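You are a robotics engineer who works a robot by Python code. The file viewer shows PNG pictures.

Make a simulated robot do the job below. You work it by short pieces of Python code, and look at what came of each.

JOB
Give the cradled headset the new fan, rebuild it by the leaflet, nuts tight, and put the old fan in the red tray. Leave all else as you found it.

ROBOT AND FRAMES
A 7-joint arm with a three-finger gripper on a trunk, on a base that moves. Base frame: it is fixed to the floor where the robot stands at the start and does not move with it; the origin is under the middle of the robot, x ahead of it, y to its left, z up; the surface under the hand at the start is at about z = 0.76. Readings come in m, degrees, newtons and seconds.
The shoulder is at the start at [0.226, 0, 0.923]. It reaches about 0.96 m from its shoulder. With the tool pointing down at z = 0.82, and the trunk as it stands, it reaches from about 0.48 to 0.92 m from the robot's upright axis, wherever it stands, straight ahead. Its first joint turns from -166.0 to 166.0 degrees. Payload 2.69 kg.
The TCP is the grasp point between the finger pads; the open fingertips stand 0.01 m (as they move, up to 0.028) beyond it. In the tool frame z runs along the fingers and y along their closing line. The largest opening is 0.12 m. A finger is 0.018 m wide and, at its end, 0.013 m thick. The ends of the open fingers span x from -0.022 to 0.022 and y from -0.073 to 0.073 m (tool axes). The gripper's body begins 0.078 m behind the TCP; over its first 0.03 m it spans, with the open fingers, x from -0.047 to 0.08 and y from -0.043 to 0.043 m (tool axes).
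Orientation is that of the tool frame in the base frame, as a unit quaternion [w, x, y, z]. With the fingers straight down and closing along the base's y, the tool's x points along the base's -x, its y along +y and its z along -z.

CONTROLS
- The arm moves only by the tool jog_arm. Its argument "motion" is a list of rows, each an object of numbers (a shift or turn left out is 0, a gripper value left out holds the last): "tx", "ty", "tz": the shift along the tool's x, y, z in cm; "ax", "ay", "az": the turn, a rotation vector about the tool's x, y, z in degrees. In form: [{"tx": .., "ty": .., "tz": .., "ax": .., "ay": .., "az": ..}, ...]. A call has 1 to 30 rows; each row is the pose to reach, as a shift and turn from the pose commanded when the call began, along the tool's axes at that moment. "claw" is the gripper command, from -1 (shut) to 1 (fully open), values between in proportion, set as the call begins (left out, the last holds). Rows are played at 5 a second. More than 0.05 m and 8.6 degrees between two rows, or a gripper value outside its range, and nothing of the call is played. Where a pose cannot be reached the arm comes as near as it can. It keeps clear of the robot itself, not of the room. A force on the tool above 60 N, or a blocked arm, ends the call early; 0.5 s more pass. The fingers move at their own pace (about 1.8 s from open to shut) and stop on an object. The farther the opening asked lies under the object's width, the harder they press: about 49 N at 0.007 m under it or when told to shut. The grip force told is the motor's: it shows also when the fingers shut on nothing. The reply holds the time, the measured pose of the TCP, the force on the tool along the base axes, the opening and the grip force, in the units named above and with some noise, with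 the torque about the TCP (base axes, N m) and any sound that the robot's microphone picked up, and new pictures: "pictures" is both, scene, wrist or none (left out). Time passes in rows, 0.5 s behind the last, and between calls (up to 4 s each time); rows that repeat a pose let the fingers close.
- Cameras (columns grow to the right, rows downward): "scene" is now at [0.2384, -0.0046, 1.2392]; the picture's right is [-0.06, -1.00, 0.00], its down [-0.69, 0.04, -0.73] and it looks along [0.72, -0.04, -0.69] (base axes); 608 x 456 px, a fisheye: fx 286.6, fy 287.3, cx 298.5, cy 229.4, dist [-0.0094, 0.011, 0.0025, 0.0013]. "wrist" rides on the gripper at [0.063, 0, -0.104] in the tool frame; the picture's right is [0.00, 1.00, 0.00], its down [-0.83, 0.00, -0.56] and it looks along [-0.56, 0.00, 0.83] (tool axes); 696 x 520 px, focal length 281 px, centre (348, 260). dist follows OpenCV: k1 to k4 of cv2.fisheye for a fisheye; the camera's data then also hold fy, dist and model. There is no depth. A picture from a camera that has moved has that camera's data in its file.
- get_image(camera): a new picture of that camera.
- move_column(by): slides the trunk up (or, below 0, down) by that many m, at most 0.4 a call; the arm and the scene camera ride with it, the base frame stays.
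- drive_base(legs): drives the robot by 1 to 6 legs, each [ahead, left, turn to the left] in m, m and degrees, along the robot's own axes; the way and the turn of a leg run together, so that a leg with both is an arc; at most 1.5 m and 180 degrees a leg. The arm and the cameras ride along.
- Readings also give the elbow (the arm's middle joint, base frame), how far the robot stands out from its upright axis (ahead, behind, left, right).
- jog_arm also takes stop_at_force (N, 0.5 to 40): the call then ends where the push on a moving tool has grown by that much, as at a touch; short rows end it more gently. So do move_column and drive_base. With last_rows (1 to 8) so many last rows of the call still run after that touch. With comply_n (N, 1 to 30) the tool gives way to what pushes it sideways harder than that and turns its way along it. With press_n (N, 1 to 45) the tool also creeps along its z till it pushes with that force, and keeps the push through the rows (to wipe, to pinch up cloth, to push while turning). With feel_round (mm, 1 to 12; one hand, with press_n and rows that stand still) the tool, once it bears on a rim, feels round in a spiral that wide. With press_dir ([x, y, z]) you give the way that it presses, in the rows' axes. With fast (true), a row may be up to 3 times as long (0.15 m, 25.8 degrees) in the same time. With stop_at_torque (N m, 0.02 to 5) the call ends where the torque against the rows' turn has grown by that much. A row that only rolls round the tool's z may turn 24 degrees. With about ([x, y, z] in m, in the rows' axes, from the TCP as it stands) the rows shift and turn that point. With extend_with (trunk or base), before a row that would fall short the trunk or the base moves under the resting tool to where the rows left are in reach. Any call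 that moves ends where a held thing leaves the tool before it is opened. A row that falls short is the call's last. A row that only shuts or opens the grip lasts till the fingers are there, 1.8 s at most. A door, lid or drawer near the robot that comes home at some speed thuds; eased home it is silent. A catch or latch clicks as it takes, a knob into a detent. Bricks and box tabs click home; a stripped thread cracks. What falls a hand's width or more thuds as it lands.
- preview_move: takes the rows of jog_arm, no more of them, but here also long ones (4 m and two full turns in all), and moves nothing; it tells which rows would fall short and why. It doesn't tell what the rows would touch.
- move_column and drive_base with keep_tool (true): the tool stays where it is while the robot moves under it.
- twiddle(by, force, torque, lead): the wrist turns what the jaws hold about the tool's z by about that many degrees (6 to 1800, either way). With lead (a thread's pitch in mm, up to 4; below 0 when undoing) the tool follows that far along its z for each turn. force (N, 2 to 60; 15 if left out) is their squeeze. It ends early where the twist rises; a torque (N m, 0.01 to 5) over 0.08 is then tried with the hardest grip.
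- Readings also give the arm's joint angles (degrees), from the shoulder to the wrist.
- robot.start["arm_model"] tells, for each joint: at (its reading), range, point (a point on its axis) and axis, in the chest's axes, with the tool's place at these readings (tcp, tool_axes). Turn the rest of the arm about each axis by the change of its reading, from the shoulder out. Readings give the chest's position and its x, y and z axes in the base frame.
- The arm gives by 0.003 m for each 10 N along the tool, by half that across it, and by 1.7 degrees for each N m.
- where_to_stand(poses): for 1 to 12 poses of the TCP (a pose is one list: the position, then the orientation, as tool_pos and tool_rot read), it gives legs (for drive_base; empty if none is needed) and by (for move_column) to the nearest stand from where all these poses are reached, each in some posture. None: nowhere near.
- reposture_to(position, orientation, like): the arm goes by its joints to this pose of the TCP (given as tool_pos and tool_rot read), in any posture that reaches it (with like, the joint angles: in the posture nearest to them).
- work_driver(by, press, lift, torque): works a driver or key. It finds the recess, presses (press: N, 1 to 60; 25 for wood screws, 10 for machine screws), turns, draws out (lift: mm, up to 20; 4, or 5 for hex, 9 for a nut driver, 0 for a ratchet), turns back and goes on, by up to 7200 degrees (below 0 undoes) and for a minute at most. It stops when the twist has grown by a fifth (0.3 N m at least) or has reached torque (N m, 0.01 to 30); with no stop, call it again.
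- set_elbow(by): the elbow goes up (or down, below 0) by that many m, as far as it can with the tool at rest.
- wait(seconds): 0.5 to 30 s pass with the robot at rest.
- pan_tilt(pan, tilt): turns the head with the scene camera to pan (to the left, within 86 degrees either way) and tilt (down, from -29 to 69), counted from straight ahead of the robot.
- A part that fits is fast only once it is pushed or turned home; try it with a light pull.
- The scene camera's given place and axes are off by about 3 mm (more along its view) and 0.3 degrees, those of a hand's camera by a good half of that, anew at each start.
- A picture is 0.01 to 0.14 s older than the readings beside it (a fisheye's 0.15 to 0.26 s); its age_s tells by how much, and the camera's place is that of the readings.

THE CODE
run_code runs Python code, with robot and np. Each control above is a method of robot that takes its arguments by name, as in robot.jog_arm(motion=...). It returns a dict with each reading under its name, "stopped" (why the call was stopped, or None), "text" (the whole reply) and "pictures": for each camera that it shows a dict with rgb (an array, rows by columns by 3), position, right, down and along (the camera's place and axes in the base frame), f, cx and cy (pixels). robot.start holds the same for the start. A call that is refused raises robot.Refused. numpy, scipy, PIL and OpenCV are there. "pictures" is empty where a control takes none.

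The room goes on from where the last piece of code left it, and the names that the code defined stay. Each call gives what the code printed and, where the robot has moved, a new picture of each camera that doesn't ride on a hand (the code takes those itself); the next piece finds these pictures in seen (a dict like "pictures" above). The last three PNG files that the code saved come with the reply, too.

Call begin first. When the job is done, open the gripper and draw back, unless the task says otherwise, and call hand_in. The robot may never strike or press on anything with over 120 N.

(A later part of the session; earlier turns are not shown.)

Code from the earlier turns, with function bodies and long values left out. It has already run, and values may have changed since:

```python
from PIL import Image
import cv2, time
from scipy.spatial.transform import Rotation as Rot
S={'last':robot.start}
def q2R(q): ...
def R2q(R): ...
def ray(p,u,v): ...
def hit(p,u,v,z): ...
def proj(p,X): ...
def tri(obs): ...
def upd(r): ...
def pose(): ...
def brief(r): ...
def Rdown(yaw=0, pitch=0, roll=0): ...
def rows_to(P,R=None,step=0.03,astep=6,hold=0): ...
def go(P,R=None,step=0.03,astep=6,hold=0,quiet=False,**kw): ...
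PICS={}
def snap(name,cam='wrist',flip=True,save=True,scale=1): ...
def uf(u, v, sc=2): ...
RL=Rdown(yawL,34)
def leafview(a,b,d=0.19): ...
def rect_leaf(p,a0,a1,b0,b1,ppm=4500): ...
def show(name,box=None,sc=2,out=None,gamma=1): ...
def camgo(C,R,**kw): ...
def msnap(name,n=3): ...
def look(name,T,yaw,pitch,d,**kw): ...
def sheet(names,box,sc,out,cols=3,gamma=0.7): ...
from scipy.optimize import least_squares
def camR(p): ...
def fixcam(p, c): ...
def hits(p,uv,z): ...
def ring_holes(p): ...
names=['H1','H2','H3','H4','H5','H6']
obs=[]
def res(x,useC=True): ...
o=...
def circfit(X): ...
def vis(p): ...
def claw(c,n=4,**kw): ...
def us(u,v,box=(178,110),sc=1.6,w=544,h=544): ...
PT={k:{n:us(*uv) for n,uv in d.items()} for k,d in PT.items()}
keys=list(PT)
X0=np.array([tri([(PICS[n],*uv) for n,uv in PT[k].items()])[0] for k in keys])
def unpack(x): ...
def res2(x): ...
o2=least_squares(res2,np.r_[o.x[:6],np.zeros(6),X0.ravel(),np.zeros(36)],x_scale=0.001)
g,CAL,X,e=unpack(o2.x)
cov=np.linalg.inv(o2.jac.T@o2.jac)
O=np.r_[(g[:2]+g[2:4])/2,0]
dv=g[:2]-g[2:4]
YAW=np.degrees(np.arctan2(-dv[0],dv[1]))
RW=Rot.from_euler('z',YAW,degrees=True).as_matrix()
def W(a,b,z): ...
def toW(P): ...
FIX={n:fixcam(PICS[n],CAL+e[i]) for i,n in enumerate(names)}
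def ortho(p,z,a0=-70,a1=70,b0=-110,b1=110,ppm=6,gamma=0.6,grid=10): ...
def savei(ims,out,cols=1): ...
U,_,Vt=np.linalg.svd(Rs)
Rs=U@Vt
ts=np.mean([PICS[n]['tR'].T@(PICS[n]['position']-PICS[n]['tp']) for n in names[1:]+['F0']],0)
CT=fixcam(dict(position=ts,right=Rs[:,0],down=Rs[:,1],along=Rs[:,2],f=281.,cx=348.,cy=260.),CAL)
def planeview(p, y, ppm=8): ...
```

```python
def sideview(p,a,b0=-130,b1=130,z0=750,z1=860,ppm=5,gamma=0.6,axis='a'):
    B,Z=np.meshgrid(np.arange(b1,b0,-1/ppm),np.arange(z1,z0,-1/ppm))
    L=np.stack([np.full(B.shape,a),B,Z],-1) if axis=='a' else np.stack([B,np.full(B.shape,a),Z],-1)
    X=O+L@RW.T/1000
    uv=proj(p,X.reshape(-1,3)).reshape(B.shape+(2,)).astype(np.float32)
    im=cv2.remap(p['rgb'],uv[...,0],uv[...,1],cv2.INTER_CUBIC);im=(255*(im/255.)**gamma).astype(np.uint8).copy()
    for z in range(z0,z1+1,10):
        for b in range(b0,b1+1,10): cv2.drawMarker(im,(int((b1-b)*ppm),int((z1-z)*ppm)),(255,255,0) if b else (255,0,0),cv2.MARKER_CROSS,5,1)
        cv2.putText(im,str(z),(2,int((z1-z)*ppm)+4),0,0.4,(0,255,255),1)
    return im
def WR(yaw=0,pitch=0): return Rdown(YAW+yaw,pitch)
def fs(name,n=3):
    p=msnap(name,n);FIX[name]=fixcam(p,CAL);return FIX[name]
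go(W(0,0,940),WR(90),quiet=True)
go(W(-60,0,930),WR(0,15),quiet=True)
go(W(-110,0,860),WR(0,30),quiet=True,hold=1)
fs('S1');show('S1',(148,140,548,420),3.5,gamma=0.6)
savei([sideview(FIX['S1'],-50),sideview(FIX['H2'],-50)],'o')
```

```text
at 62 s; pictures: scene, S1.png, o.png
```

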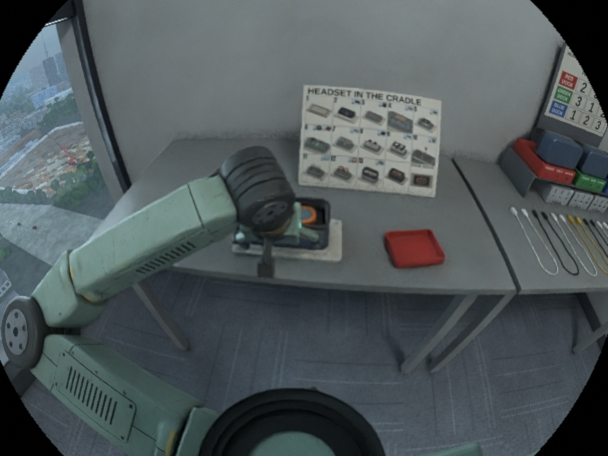

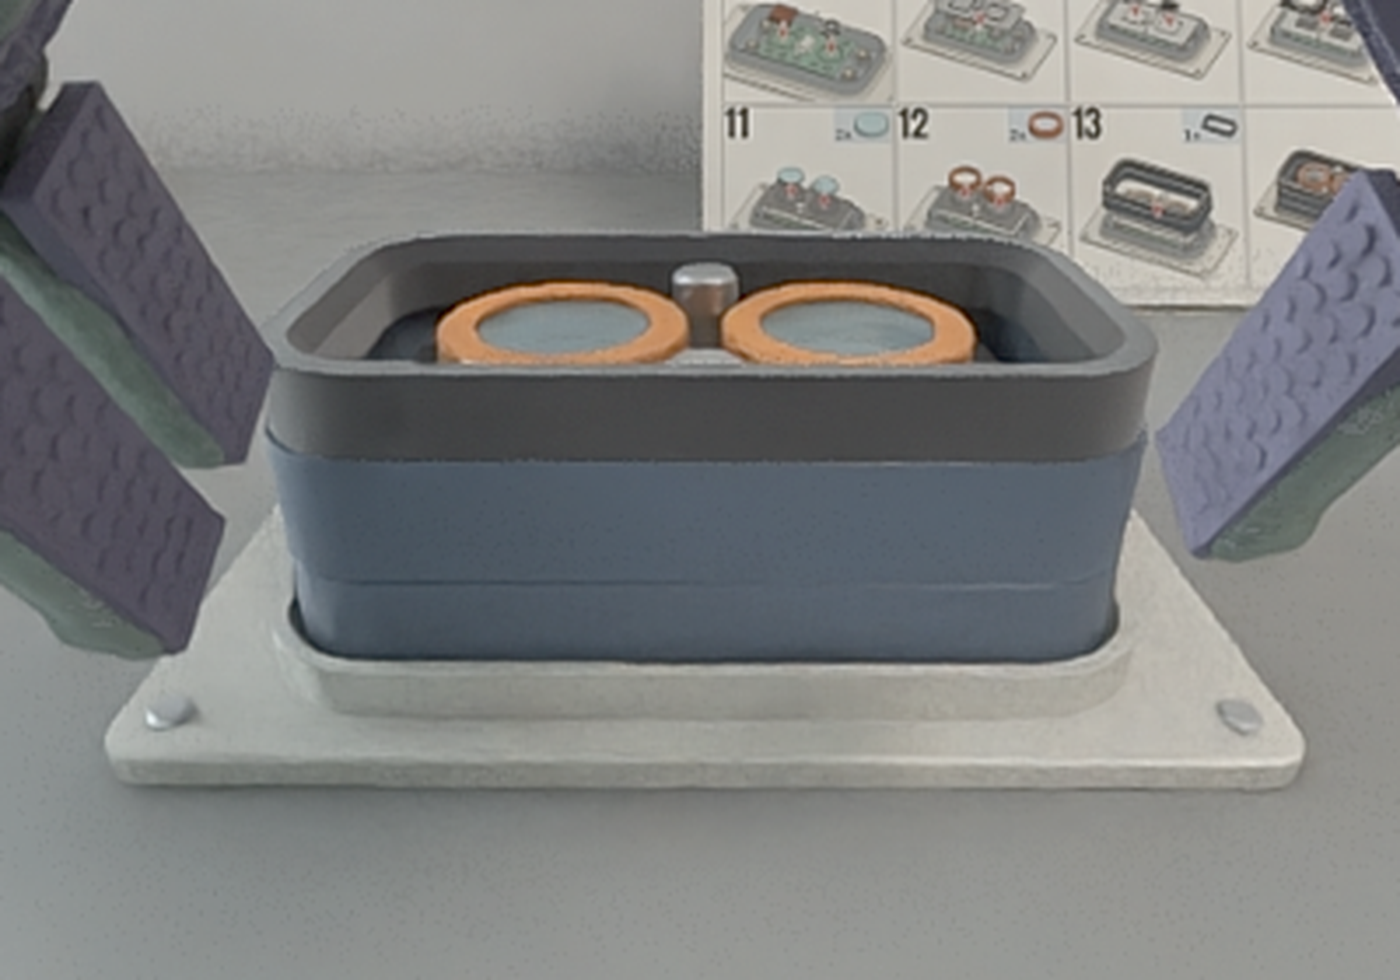

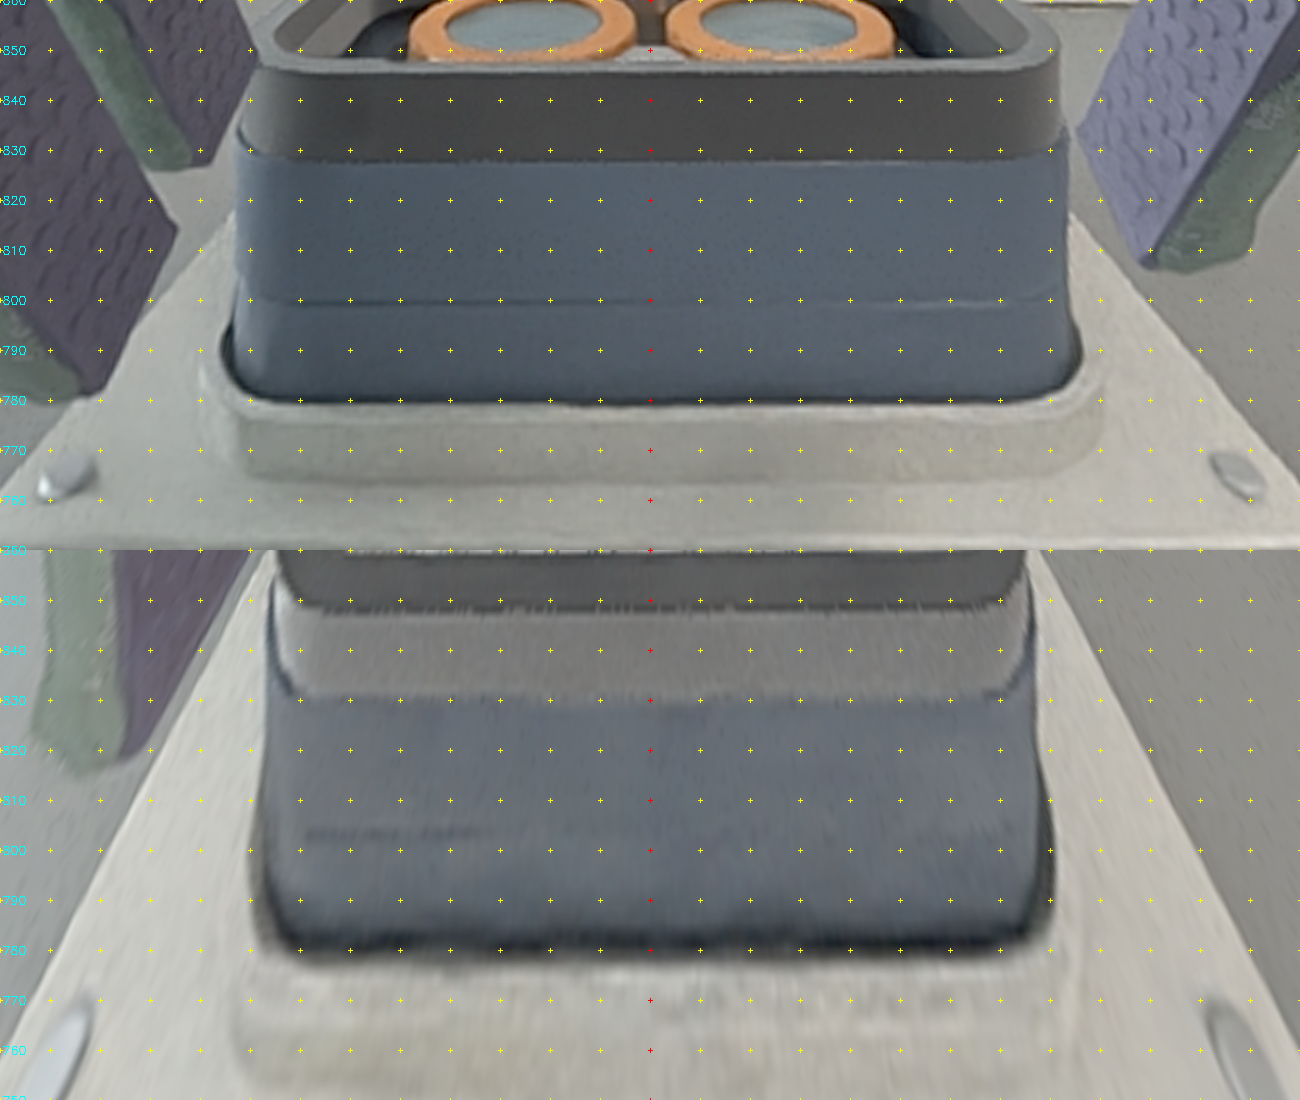

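```python
print(S['last']['joint angles'],S['last']['elbow'])
go(W(-80,0,940),WR(30,10),quiet=True)
go(W(-20,220,900),WR(90),quiet=True)
print(S['last']['joint angles'],S['last']['elbow'])
def cw(w): return max(-1,min(1,w/60-1))
def down(dz,f=3,step=1.0,**kw):
    n=min(30,max(1,int(np.ceil(abs(dz)/step))))
    return upd(robot.jog_arm(motion=[dict(tz=dz/10*(i+1)/n) for i in range(n)],stop_at_force=f,**kw))
claw(cw(16),8)
go(W(-20,220,803),WR(90),quiet=True,hold=1)
r=down(20,2.5,0.7);brief(r)
r=upd(robot.wait(seconds=1));brief(r)
fs('T1');show('T1',(248,180,448,380),5)
go(W(-20,220,810),quiet=True)
claw(cw(58),6)
go(W(-20,220,798),WR(90),quiet=True,hold=1)
r=down(20,2.5,0.7);brief(r)
r=upd(robot.wait(seconds=1));brief(r)
go(W(-20,220,900),quiet=True)
```

```text
[-75.4, 93.5, 62.0, 141.3, 91.1, 88.4, 122.4] [0.3449, 0.3411, 0.9607]
[-65.0, 107.3, 77.9, 81.4, 74.0, 104.3, 79.2] [0.4006, 0.2954, 1.0356]
time:75.7 | tool_pos:[0.7337, 0.2072, 0.788] | contact_force:[-0.3, -0.8, 0.5] | wrist_torque:[-0.05, 0.02, -0.02] | width:0.0159 | grip_force:0.0 | stopped: stopped in row 25: the force on the tool changed by as much as was asked; the commanded pose now lies on the row's line, as far along as the tool got
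   > joints allow a turn about the tool's z of: [90.0, -250.0]
   > stopped in row 25: the force on the tool changed by as much as was asked; the commanded pose now lies on the row's line, as far along as the tool got
time:76.7 | tool_pos:[0.7338, 0.2073, 0.788] | contact_force:[0.5, -0.7, -0.1] | wrist_torque:[0.0, 0.01, 0.0] | width:0.0159 | grip_force:0.1 | stopped: None
   > mean force: [-0.45, -0.29, -0.02]
time:84.6 | tool_pos:[0.7351, 0.2083, 0.7875] | contact_force:[0.1, 0.5, 0.7] | wrist_torque:[-0.02, 0.02, -0.01] | width:0.0579 | grip_force:0.1 | stopped: stopped in row 19: the force on the tool changed by as much as was asked; the commanded pose now lies on the row's line, as far along as the tool got
   > joints allow a turn about the tool's z of: [90.0, -250.0]
   > stopped in row 19: the force on the tool changed by as much as was asked; the commanded pose now lies on the row's line, as far along as the tool got
time:85.6 | tool_pos:[0.7351, 0.2083, 0.7875] | contact_force:[0.3, 0.4, -0.3] | wrist_torque:[0.0, 0.01, -0.02] | width:0.0579 | grip_force:0.1 | stopped: None
   > mean force: [-0.3, -0.13, 0.12]
at 87 s; pictures: scene, T1.png
```

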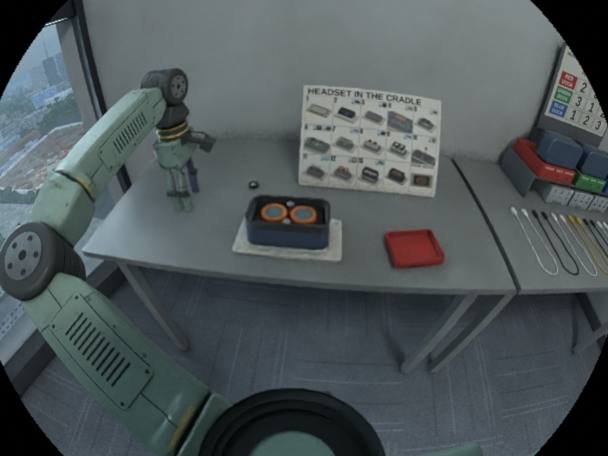

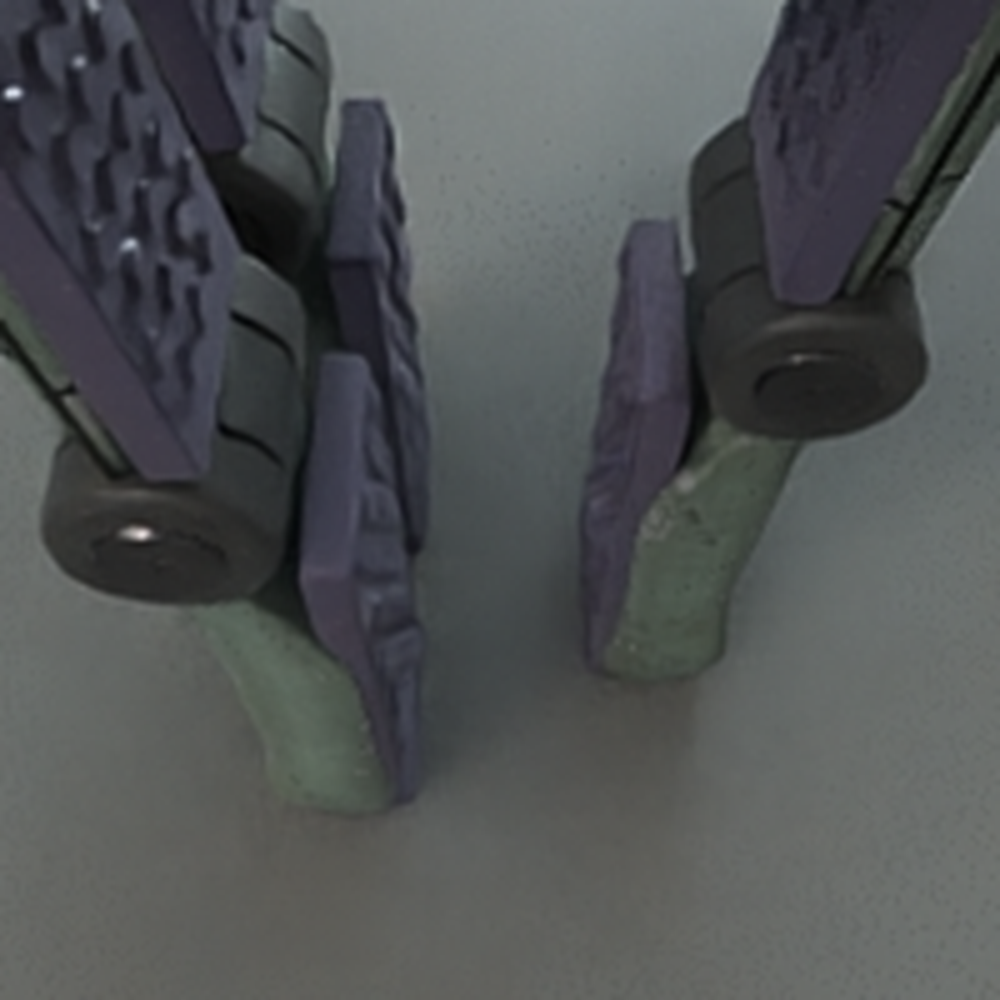

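```python
claw(1,5)
go(W(0,0,900),WR(90),quiet=True,hold=1)
go(W(0,0,865),WR(90),quiet=True,hold=1)
fs('G1')
r=go(W(0,0,832),WR(90),step=0.005,stop_at_force=5,hold=1)
fs('G2')
r=claw(cw(96),6);brief(r)
fs('G3')
sheet(['G1','G2','G3'],(98,100,598,480),1.2,'sh')
```

```text
time:94.1 | tool_pos:[0.7179, -0.011, 0.8321] | contact_force:[0.1, 0.3, 0.1] | wrist_torque:[0.01, 0.0, 0.01] | width:0.1201 | grip_force:0.0 | stopped: None
   > joints allow a turn about the tool's z of: [120.0, -220.0]
time:96.6 | tool_pos:[0.7178, -0.0112, 0.8326] | contact_force:[0.0, 0.7, 0.3] | wrist_torque:[0.02, -0.01, -0.02] | width:0.1003 | grip_force:23.3 | stopped: None
   > mean force: [0.21, 0.11, 0.13]
   > joints allow a turn about the tool's z of: [120.0, -220.0]
at 97 s; pictures: scene, sh.png
```

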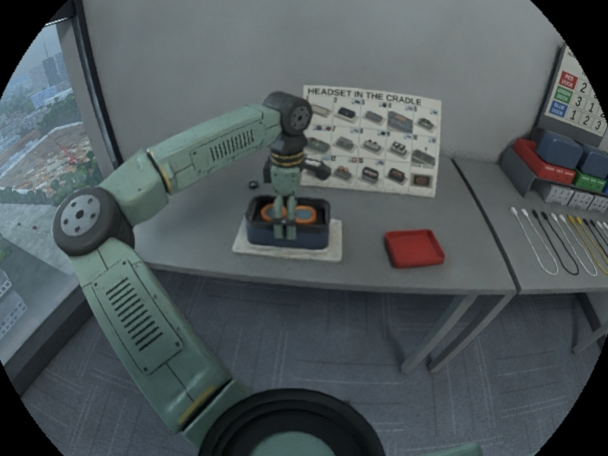

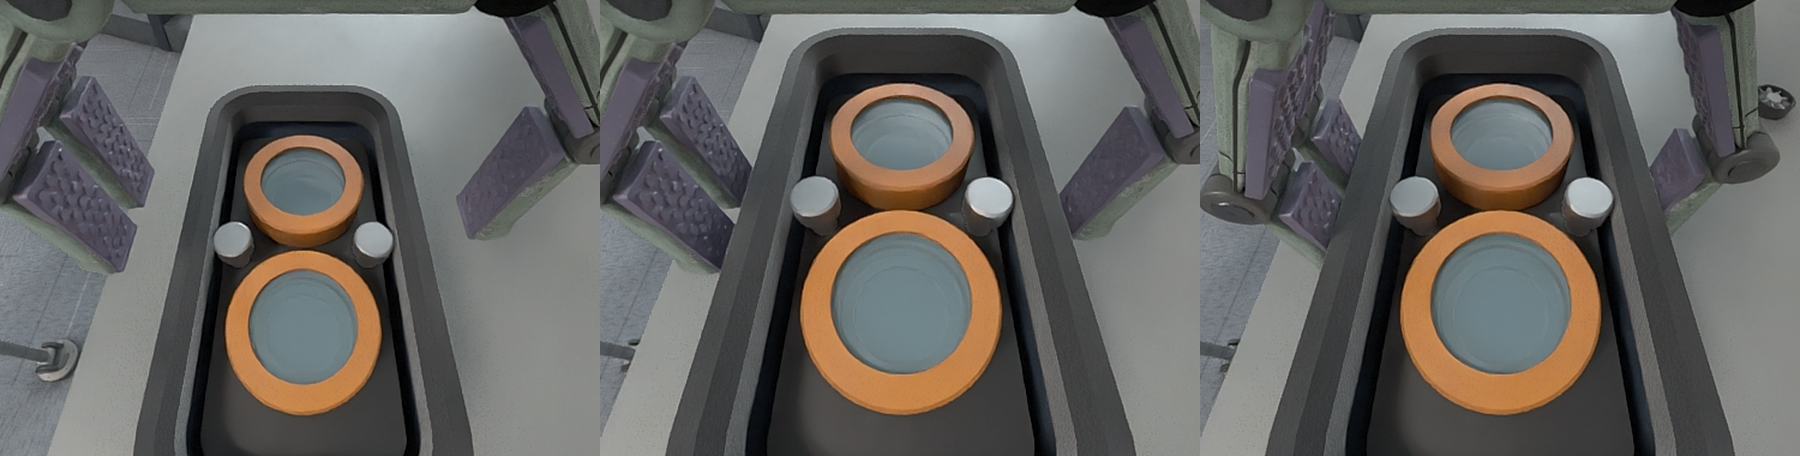

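```python
def jog(tx=0,ty=0,tz=0,az=0,n=1,hold=2,ax=0,ay=0,**kw):
    rows=[dict(tx=tx/10*(i+1)/n,ty=ty/10*(i+1)/n,tz=tz/10*(i+1)/n,ax=ax*(i+1)/n,ay=ay*(i+1)/n,az=az*(i+1)/n) for i in range(n)]
    return upd(robot.jog_arm(motion=rows+[rows[-1]]*hold,**kw))
def st(r=None,tag=''):
    r=r or S['last'];p=toW(r['tool_pos']);F=np.array(r.get('mean force',r['contact_force']))@RW;Tq=np.array(r['wrist_torque'])@RW
    R=RW.T@q2R(r['tool_rot']);yaw=np.degrees(np.arctan2(-R[0,1],R[1,1]))
    extra=[l for l in r['text'].split('\n') if l.strip() and not l.startswith(('time','tool_pos','tool_rot','contact_force','wrist_torque','width','grip_force','joint angles','elbow','trunk travel','robot x','stands out','chest','head pan','mean force','joints allow'))]
    print(tag,'p',p.round(1),'yaw %.1f'%yaw,'tilt',np.degrees(R[:2,2]).round(1),'F',F.round(1),'T',Tq.round(2),'w %.1f g %.0f'%(r['width']*1000,r['grip_force']),' '.join(e[:260] for e in extra))
print([k for k in S['last']])
SHELL_GRIP=toW(S['last']['tool_pos'])
for i in range(6):
    r=jog(tz=-1.5,n=2,hold=2);st(r)
    if abs(r['contact_force'][2])>15: break
fs('G4');show('G4',(98,100,598,480),2,gamma=0.7)
```

```text
['stopped', 'text', 'time', 'tool_pos', 'tool_rot', 'contact_force', 'mean force', 'wrist_torque', 'width', 'grip_force', 'joint angles', 'elbow', 'trunk travel left (down, up)', 'robot x, y, heading', 'stands out', 'chest position', 'chest axes', 'head pan, tilt', 'pictures']
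 p [  0.1   0.2 831.7] yaw 90.1 tilt [ 0.4 -0. ] F [ 1.4  0.3 -2.7] T [-0.02 -0.01  0.02] w 100.3 g 24 
 p [ -0.5  -0.3 833. ] yaw 90.1 tilt [0.5 0.3] F [ 1.4  0.8 -6.5] T [ 0.05 -0.14  0.02] w 100.3 g 23 
 p [  0.   -1.  834.9] yaw 90.0 tilt [0.4 0.1] F [ 0.4  0.1 -4.8] T [ 0.02 -0.05  0.02] w 100.3 g 23 
 p [ -0.7   0.1 837. ] yaw 90.0 tilt [0.2 0. ] F [ 0.2  0.2 -5.3] T [ 0.02 -0.01  0.03] w 100.3 g 23 
 p [ -0.1   1.1 836.8] yaw 90.0 tilt [0.5 0. ] F [ 1.8 -1.  -5.4] T [-0.05 -0.09 -0.01] w 100.3 g 24 
 p [  0.6   0.4 838.5] yaw 90.0 tilt [ 0.6 -0. ] F [ 2.5 -0.1 -6.7] T [-0.04 -0.24  0.  ] w 100.3 g 24
at 103 s; pictures: scene, G4.png
```

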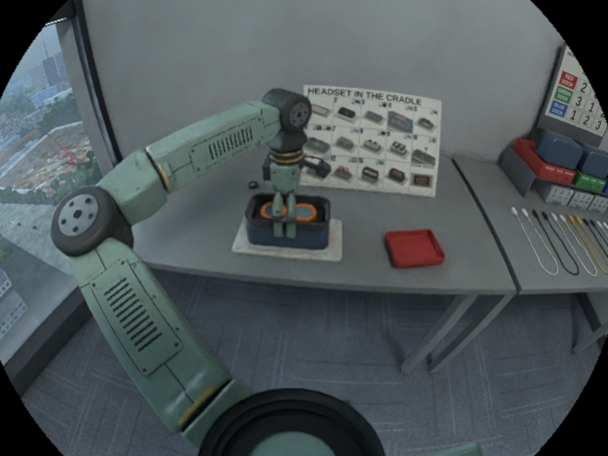

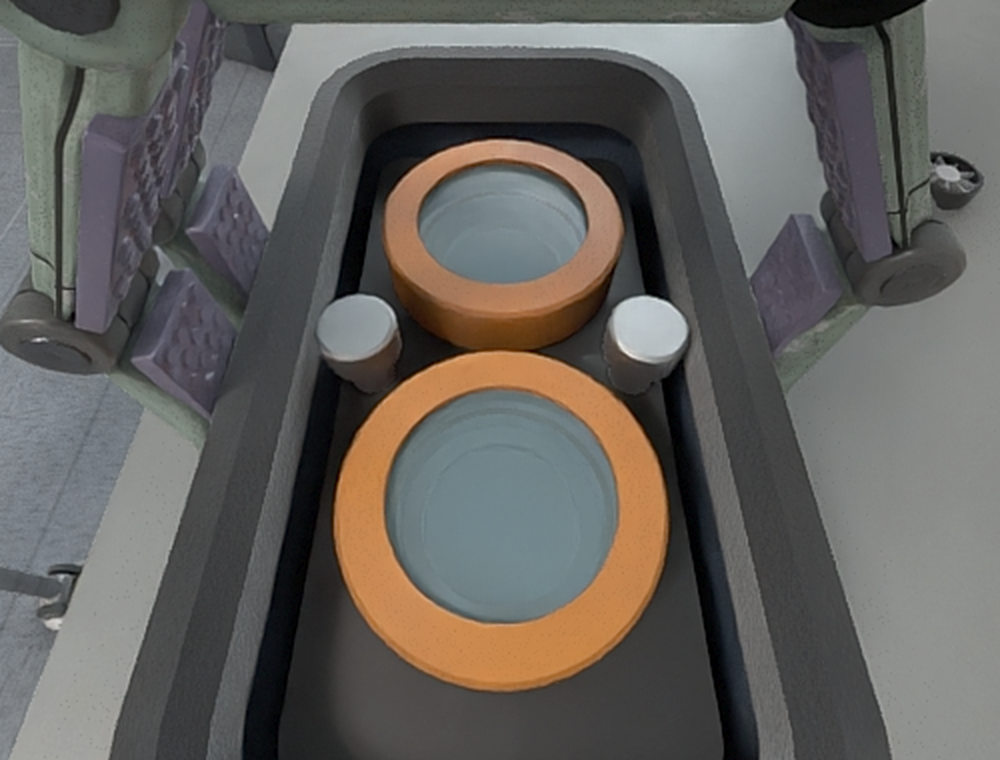

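```python
def scene(n=4):
    ps=[robot.get_image(camera='scene')['pictures']['scene'] for i in range(n)]
    p=dict(ps[-1]);p['rgb']=np.mean([q['rgb'].astype(float) for q in ps],0).round().astype(np.uint8);return p
def scrop(p,box=(225,170,355,270),sc=6,gamma=0.6):
    a=(255*(p['rgb']/255.)**gamma).astype(np.uint8)
    im=Image.fromarray(a).crop(box);return np.array(im.resize((im.width*sc,im.height*sc),Image.LANCZOS))
sc1=scene()
savei([scrop(robot.start['pictures']['scene']),scrop(sc1)],'o',2)
for n in ('G2','G3','G4'):
    print(n,[(h.mean(0).round(2),np.ptp(h,axis=0).round(2)) for h in ring_holes(PICS[n])])
st(upd(robot.wait(seconds=2)))
```

```text
G2 [(array([342.59, 308.94]), array([86.21, 61.  ])), (array([346.42, 166.08]), array([117.8, 117.9]))]
G3 [(array([346.32, 165.76]), array([117.5, 117.7]))]
G4 [(array([346.51, 166.22]), array([117.7, 117.7]))]
 p [  0.6   0.4 838.6] yaw 90.0 tilt [ 0.6 -0. ] F [ 3.2 -0.2 -6.1] T [-0.03 -0.21 -0.03] w 100.3 g 23
at 105 s; pictures: scene, o.png
```

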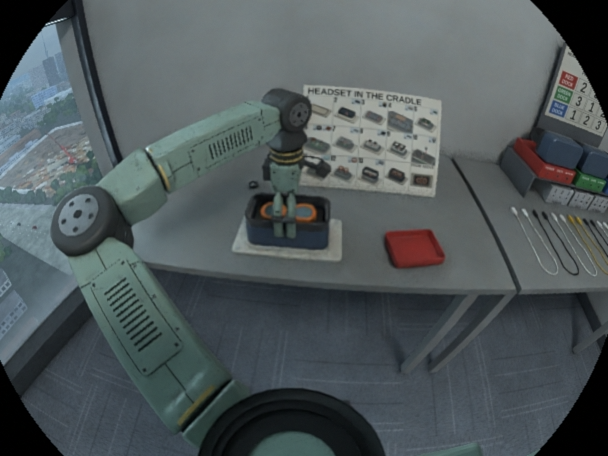

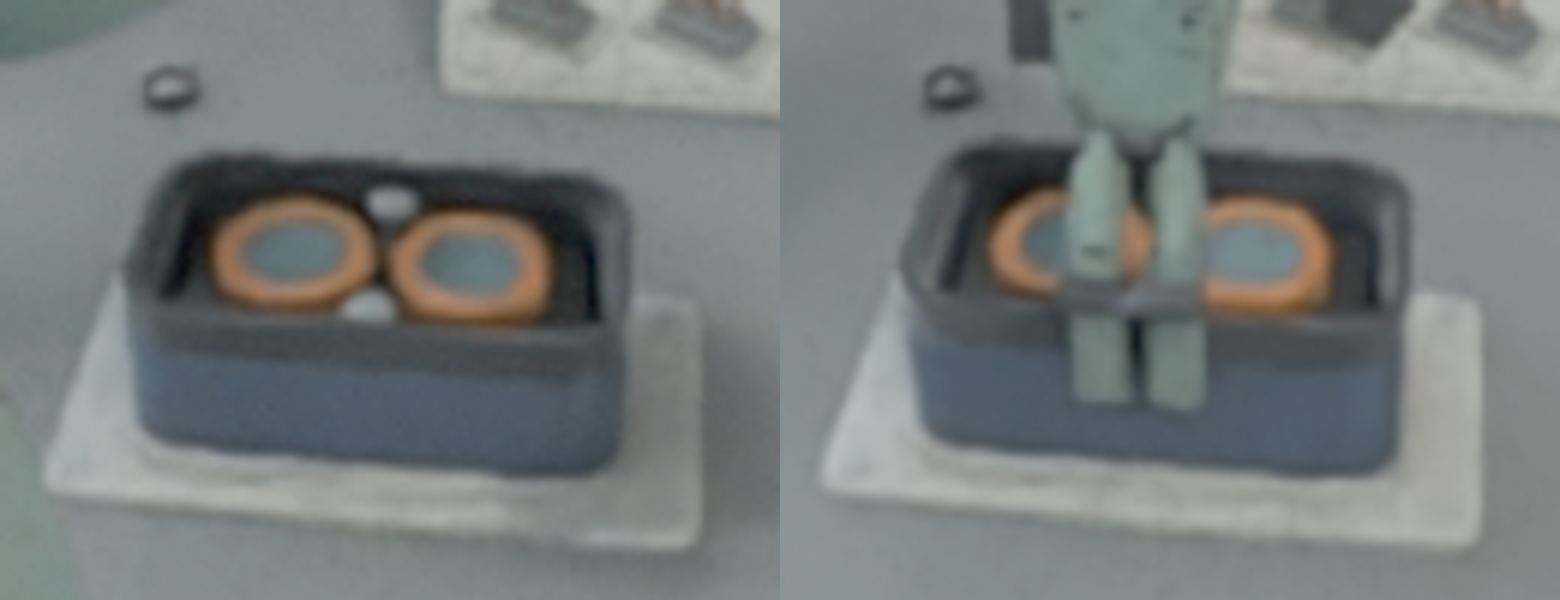

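```python
for i in range(7):
    r=jog(tz=1.5,n=2,hold=6);st(r)
    if r['mean force'][2]>1.5: break
```

```text
p [ -0.3   0.5 838.5] yaw 90.0 tilt [ 0.1 -0.1] F [ 0.8 -0.  -4.7] T [ 0.04 -0.03  0.  ] w 100.3 g 24 
 p [  0.5   0.2 836.5] yaw 89.9 tilt [ 0.2 -0.1] F [ 2.8  0.1 -4.1] T [-0.03 -0.1   0.01] w 100.3 g 24 
 p [ -0.5   0.3 835.6] yaw 89.9 tilt [ 0.3 -0.1] F [ 3.1  0.1 -3.8] T [-0.04 -0.13 -0.02] w 100.3 g 24 
 p [ -1.5   0.3 833.2] yaw 89.9 tilt [ 0.2 -0.1] F [ 3.1 -0.5 -3.9] T [-0.03 -0.11  0.01] w 100.3 g 23 
 p [  0.6   0.1 832.5] yaw 89.9 tilt [0.3 0. ] F [ 2.9 -0.6 -3.1] T [ 0.04 -0.13 -0.01] w 100.3 g 23 
 p [  0.8   0.4 832.5] yaw 89.9 tilt [0.3 0. ] F [-0.1 -0.2 -0.1] T [ 0.03 -0.13 -0.01] w 100.3 g 23 
 p [  0.8   0.4 832.4] yaw 89.9 tilt [0.3 0. ] F [-0.1  0.2  4.2] T [ 0.12 -0.1  -0.02] w 100.3 g 23
at 117 s; pictures: scene
```

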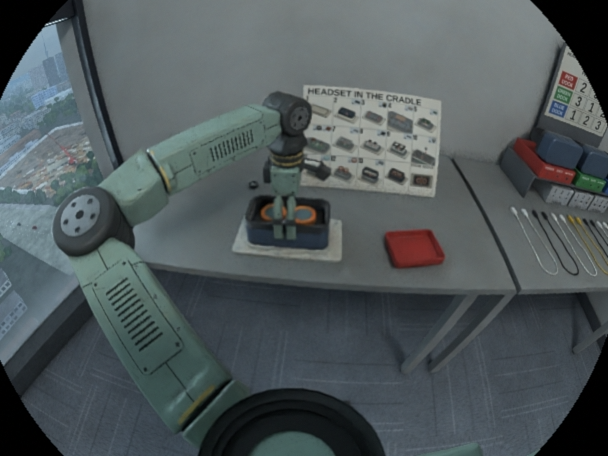

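```python
jog(tz=-1.2);st()
claw(1,5);st()
go(W(0,0,930),WR(90),quiet=True)
go(W(0,-130,900),WR(90,15),quiet=True)
go(W(0,-150,870),WR(90,22),quiet=True,hold=1)
fs('S2');show('S2',(198,130,498,420),4,gamma=0.6)
print(S['last']['joint angles'],S['last']['elbow'])
go(W(0,-130,950),WR(60,10),quiet=True)
go(leafview(0.24,0.11,0.19)+[-0.05,0,0.05],RL,quiet=True)
go(leafview(0.25,0.085,0.18),RL,quiet=True,hold=1)
msnap('L5',5);show('L5',(200,230,520,390),5,gamma=0.7)
```

```text
p [  0.7   0.3 832.4] yaw 89.9 tilt [0.3 0. ] F [3.  0.5 2.3] T [ 0.08 -0.09 -0.01] w 100.3 g 24 
 p [ -0.4   1.3 831.2] yaw 89.9 tilt [0.3 0. ] F [ 0.4 -0.   0.4] T [0.05 0.04 0.03] w 120.3 g 0 
[-21.6, 118.6, 92.0, 94.0, 72.0, 105.3, 29.5] [0.534, 0.0838, 1.0938]
at 129 s; pictures: scene, S2.png, L5.png
```

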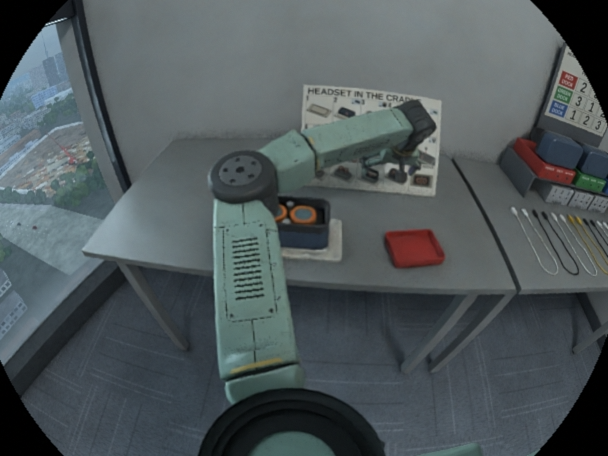

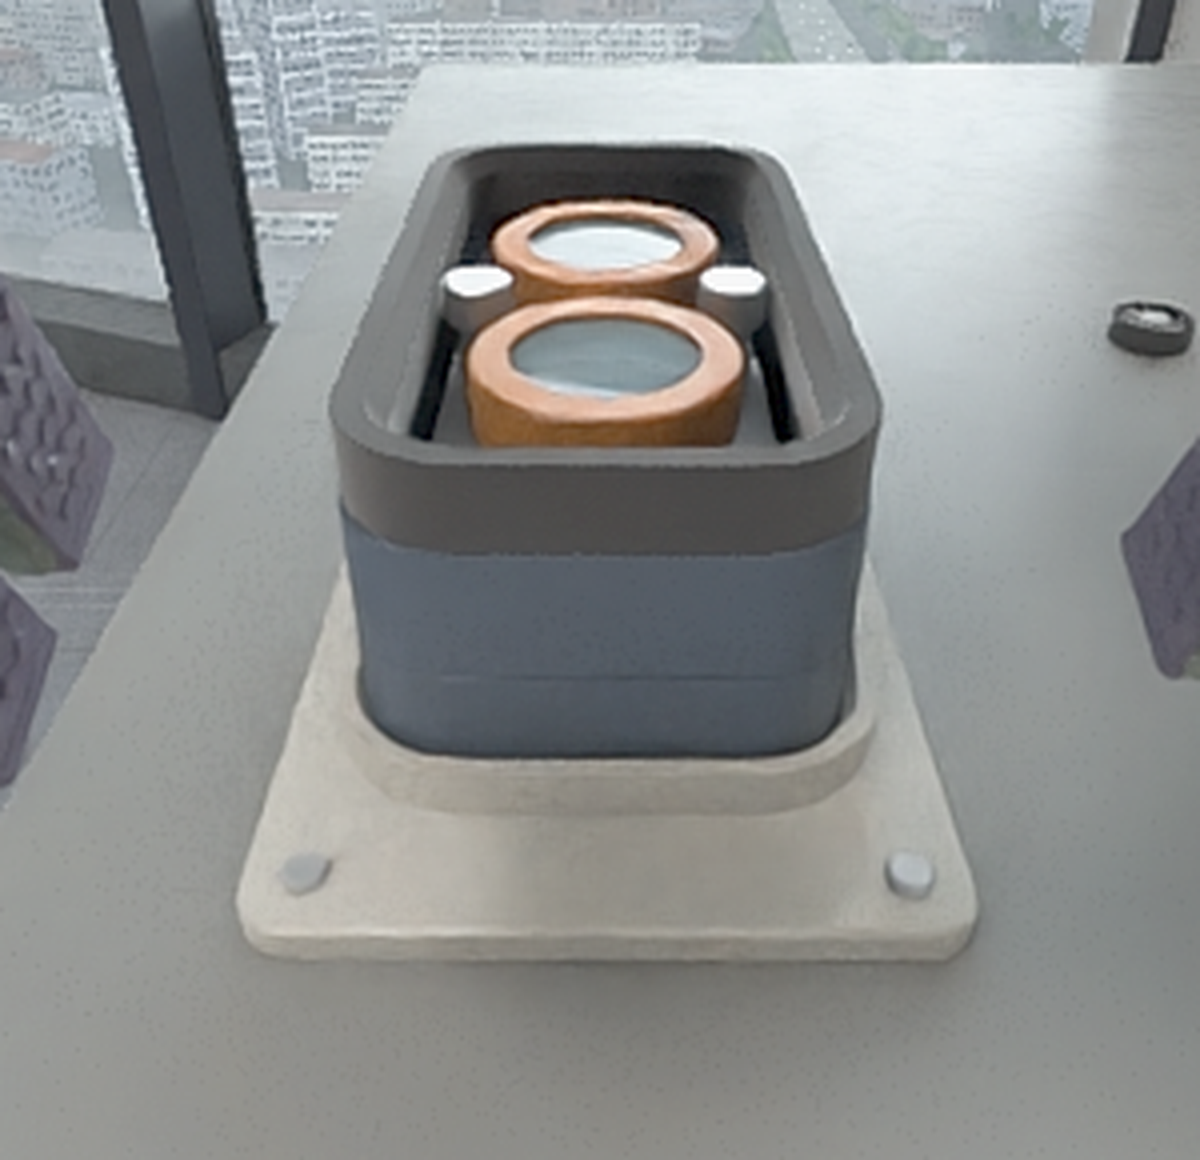

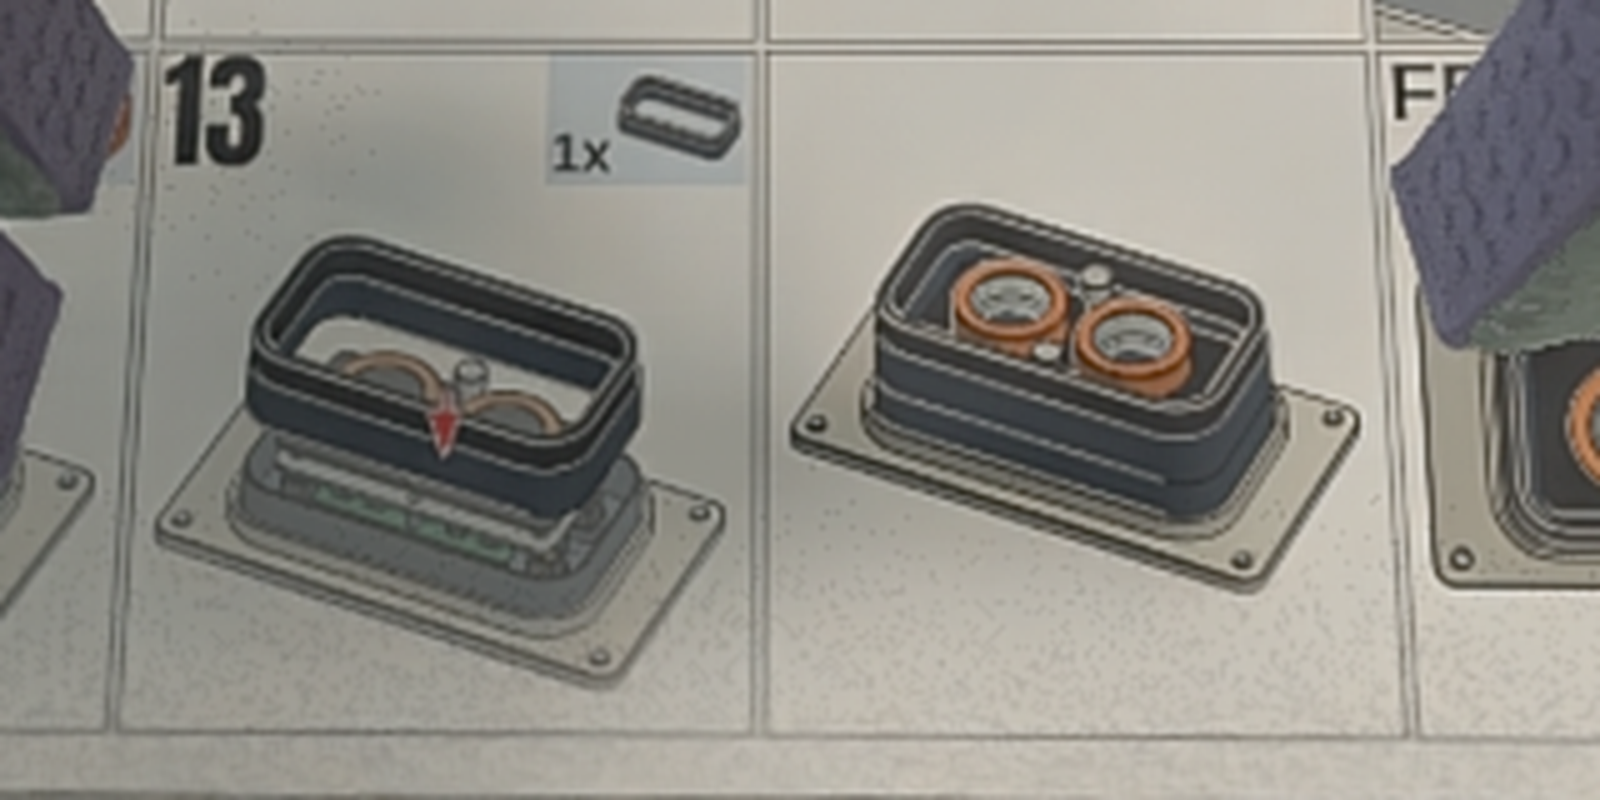

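```python
go(leafview(0.24,0.11,0.19)+[-0.08,0,0.07],RL,quiet=True)
go(W(0,-60,950),WR(45),quiet=True)
go(W(0,0,900),WR(90),quiet=True,hold=1)
go(W(0,0,865),WR(90),quiet=True,hold=1)
go(W(-0.3,0,831),WR(90),step=0.005,stop_at_force=5,hold=2,quiet=True);st()
r=claw(cw(94),8);st()
fs('G5')
for i in range(6):
    r=jog(az=0.6,hold=3);st()
    if abs(r['wrist_torque'][2])>0.9: break
```

```text
p [ -0.4  -1.6 830.6] yaw 90.4 tilt [-0.2  0.1] F [ 0.4 -0.1 -0.2] T [-0.02  0.01  0.  ] w 120.3 g 0 
 p [ -0.5  -1.6 831. ] yaw 90.3 tilt [-0.2  0.1] F [ 0.2 -0.   0.6] T [-0.02  0.22 -0.01] w 100.0 g 37 
 p [ -0.3  -1.6 830.9] yaw 90.0 tilt [-0.2 -0. ] F [ 1.5 -0.2 -0. ] T [-0.02  0.03  0.17] w 100.0 g 38 
 p [ -0.1  -1.8 831. ] yaw 89.8 tilt [-0.1  0.1] F [ 3.9 -1.  -0.1] T [-0.02  0.02  0.4 ] w 100.0 g 38 
 p [ -0.2  -1.8 831. ] yaw 89.4 tilt [0.1 0.1] F [ 3.  -0.8 -0.1] T [ 0.01 -0.05  0.59] w 100.0 g 37 heard: pop
 p [ -0.2  -1.7 831. ] yaw 89.4 tilt [0.2 0.1] F [ 2.9 -1.   0.3] T [0.02 0.02 0.75] w 100.0 g 37 
 p [ -0.2  -1.7 831. ] yaw 89.4 tilt [0.2 0. ] F [ 3.  -1.5  0. ] T [0.   0.04 1.01] w 100.0 g 37
at 146 s; pictures: scene
```

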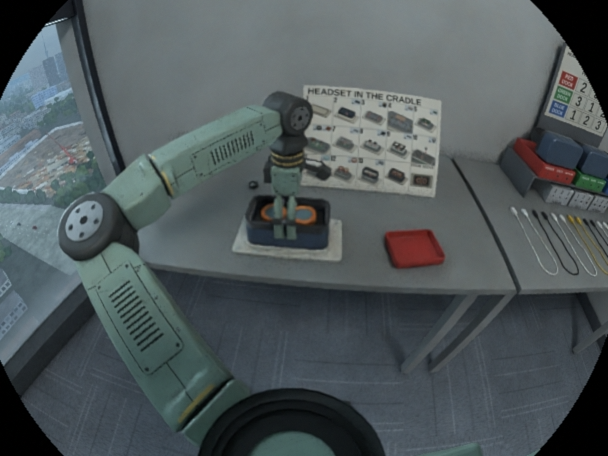

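```python
jog(az=-2.7,n=3,hold=3);st()
for i in range(5):
    r=jog(tz=-1.5,n=2,hold=3);st(r)
    if abs(r['contact_force'][2])>9: break
fs('G6')
sheet(['G5','G6'],(148,100,548,480),2,'sh')
```

```text
p [ -0.7  -1.4 831.1] yaw 90.0 tilt [0.2 0.1] F [ 3.2 -0.1  0.4] T [ 0.   -0.02  0.04] w 100.0 g 37 
 p [ -1.1  -0.3 832.7] yaw 90.0 tilt [0.2 0. ] F [ 0.6 -0.  -1.3] T [-0.01 -0.05  0.06] w 100.0 g 37 
 p [ -0.5  -0.7 835.2] yaw 89.9 tilt [-0.1 -0.1] F [-0.5  0.4 -0.9] T [0.04 0.02 0.03] w 100.0 g 37 
 p [ -1.9   0.  836.6] yaw 89.9 tilt [-0.1 -0.1] F [ 0.2  0.2 -0.5] T [-0.01  0.01  0.  ] w 100.0 g 38 
 p [ -0.3  -0.3 839.8] yaw 89.9 tilt [-0.1 -0.1] F [ 0.2  0.5 -0.6] T [ 0.03  0.01 -0.01] w 100.0 g 37 
 p [ -0.5  -0.7 838.8] yaw 89.9 tilt [-0.1 -0.1] F [ 0.1  0.  -0.6] T [-0.02 -0.01  0.02] w 100.0 g 37
at 153 s; pictures: scene, sh.png
```

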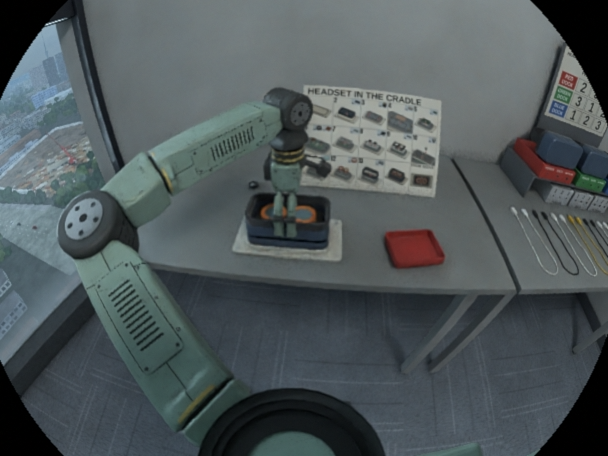

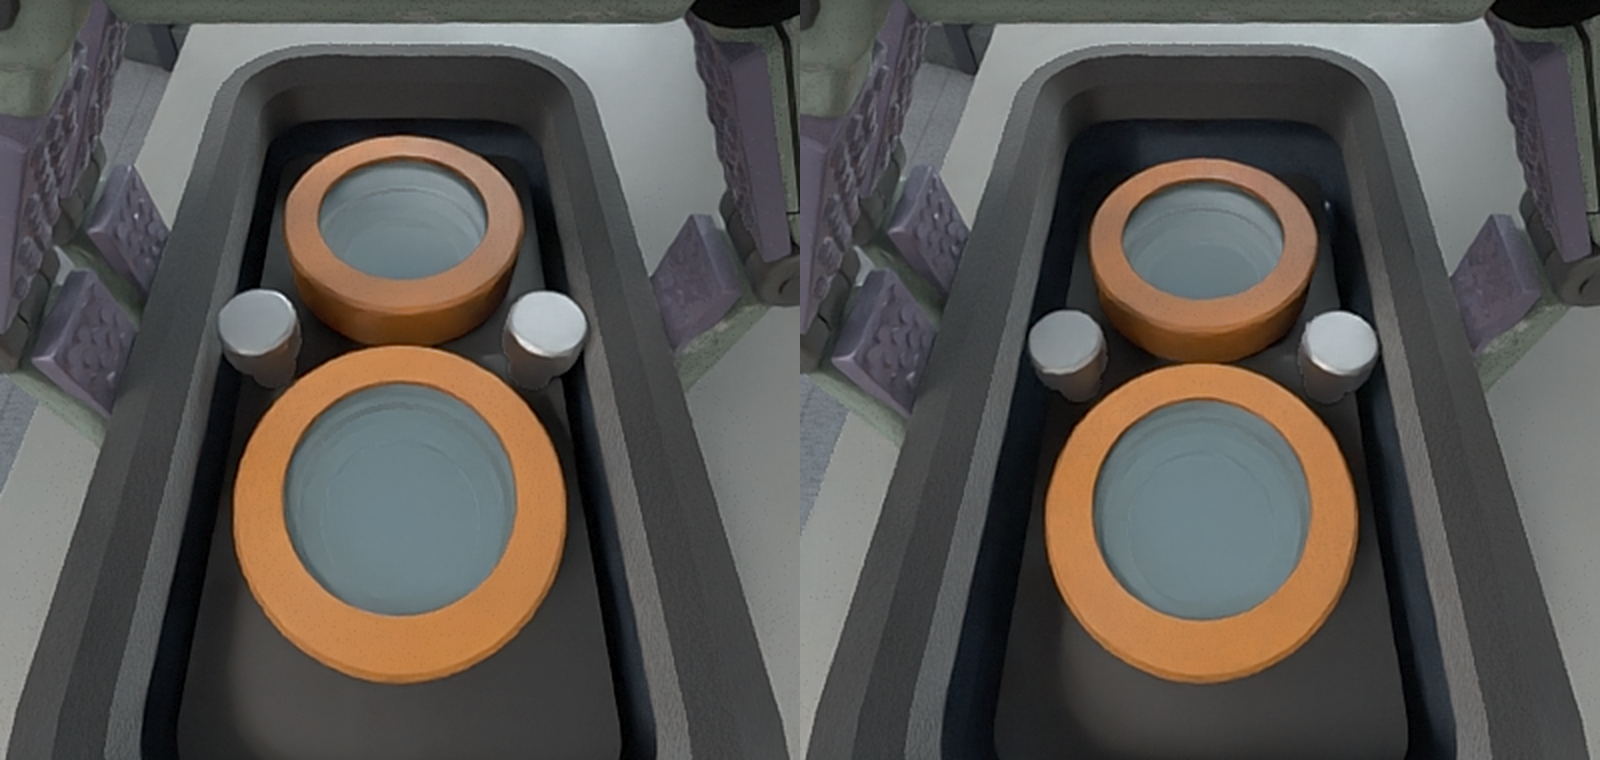

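```python
r=jog(tz=-30,n=10,hold=1,stop_at_force=4);st()
r=jog(tz=-45,n=5,hold=1);st()
print(robot.preview_move(motion=rows_to(W(-20,410,795),WR(90))[-1:])['text'])
go(W(-20,410,910),WR(90),step=0.02,quiet=True);st()
go(W(-20,410,812),WR(90),step=0.015,quiet=True,hold=1);st()
r=down(25,2.5,1.0);st()
st(upd(robot.wait(seconds=1)))
print(S['last']['joint angles'],S['last']['elbow'])
```

```text
p [ -1.6  -0.4 868.4] yaw 89.9 tilt [-0.1 -0.1] F [-0.8 -0.2 -0.6] T [0.   0.03 0.01] w 100.0 g 37 
 p [ -0.   -0.2 915. ] yaw 89.9 tilt [-0.1 -0.1] F [-0.7 -0.6 -0.1] T [-0.01  0.01 -0.03] w 100.0 g 38 
every row is in reach
 p [-21.2 408.5 913.1] yaw 89.9 tilt [-0.   0.3] F [ 0.2 -1.1 -0.4] T [-0.    0.01  0.  ] w 100.0 g 37 
 p [-18.7 410.9 810.4] yaw 90.4 tilt [-0.1 -0.1] F [-0.3  0.2 -1.3] T [-0.02 -0.01 -0.02] w 100.0 g 38 
 p [-18.8 410.6 797.2] yaw 90.4 tilt [-0.2 -0. ] F [-0.   0.3  0.6] T [0.07 0.06 0.03] w 100.0 g 38 stopped in row 16: the force on the tool changed by as much as was asked; the commanded pose now lies on the row's line, as far along as the tool got
 p [-18.8 410.6 797.3] yaw 90.4 tilt [-0.2 -0. ] F [ 0.4 -0.3  0.3] T [ 0.13  0.04 -0.01] w 100.0 g 37 
[-61.9, 97.8, 84.7, 51.1, 87.3, 99.1, 109.2] [0.4264, 0.3001, 0.9752]
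at 168 s; pictures: scene
```

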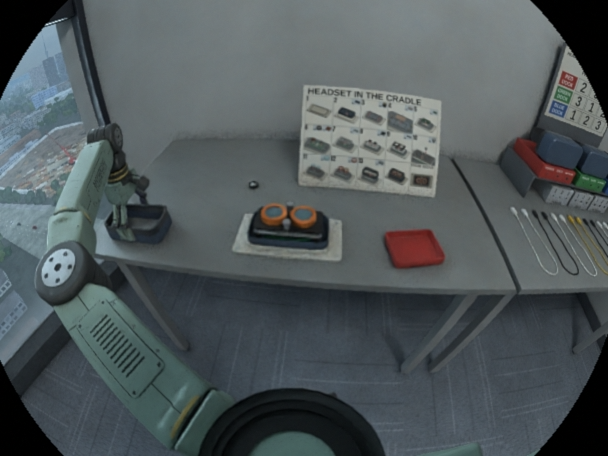

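```python
SHELL_AT=toW(S['last']['tool_pos'])
fs('G7')
claw(1,5);st()
jog(tz=-110,n=8,hold=0)
go(W(-20,150,930),WR(90),quiet=True)
T=W(0,0,830)
def lookW(name,T,yaw,pitch,d):
    R=WR(yaw,pitch); al=R@np.array([-0.556,0,0.831])
    camgo(np.array(T)-al*d,R,quiet=True); return fs(name)
lookW('I1',T,90,0,0.19)
lookW('I2',T,45,0,0.19)
lookW('I3',T,0,0,0.19)
go(W(-100,0,865),WR(0,25),quiet=True,hold=1);fs('I4')
print(S['last']['joint angles'],S['last']['elbow'])
sheet(['I1','I2','I3','I4'],(178,130,518,430),2.6,'sh',cols=2,gamma=0.6)
```

```text
p [-19.3 410.4 797. ] yaw 90.3 tilt [0.4 0.1] F [-0.   0.1  0. ] T [-0.02 -0.01 -0.03] w 120.0 g 0 
[-73.7, 99.0, 64.0, 136.2, 85.8, 86.9, 123.7] [0.3563, 0.3295, 0.9944]
at 184 s; pictures: scene, sh.png
```

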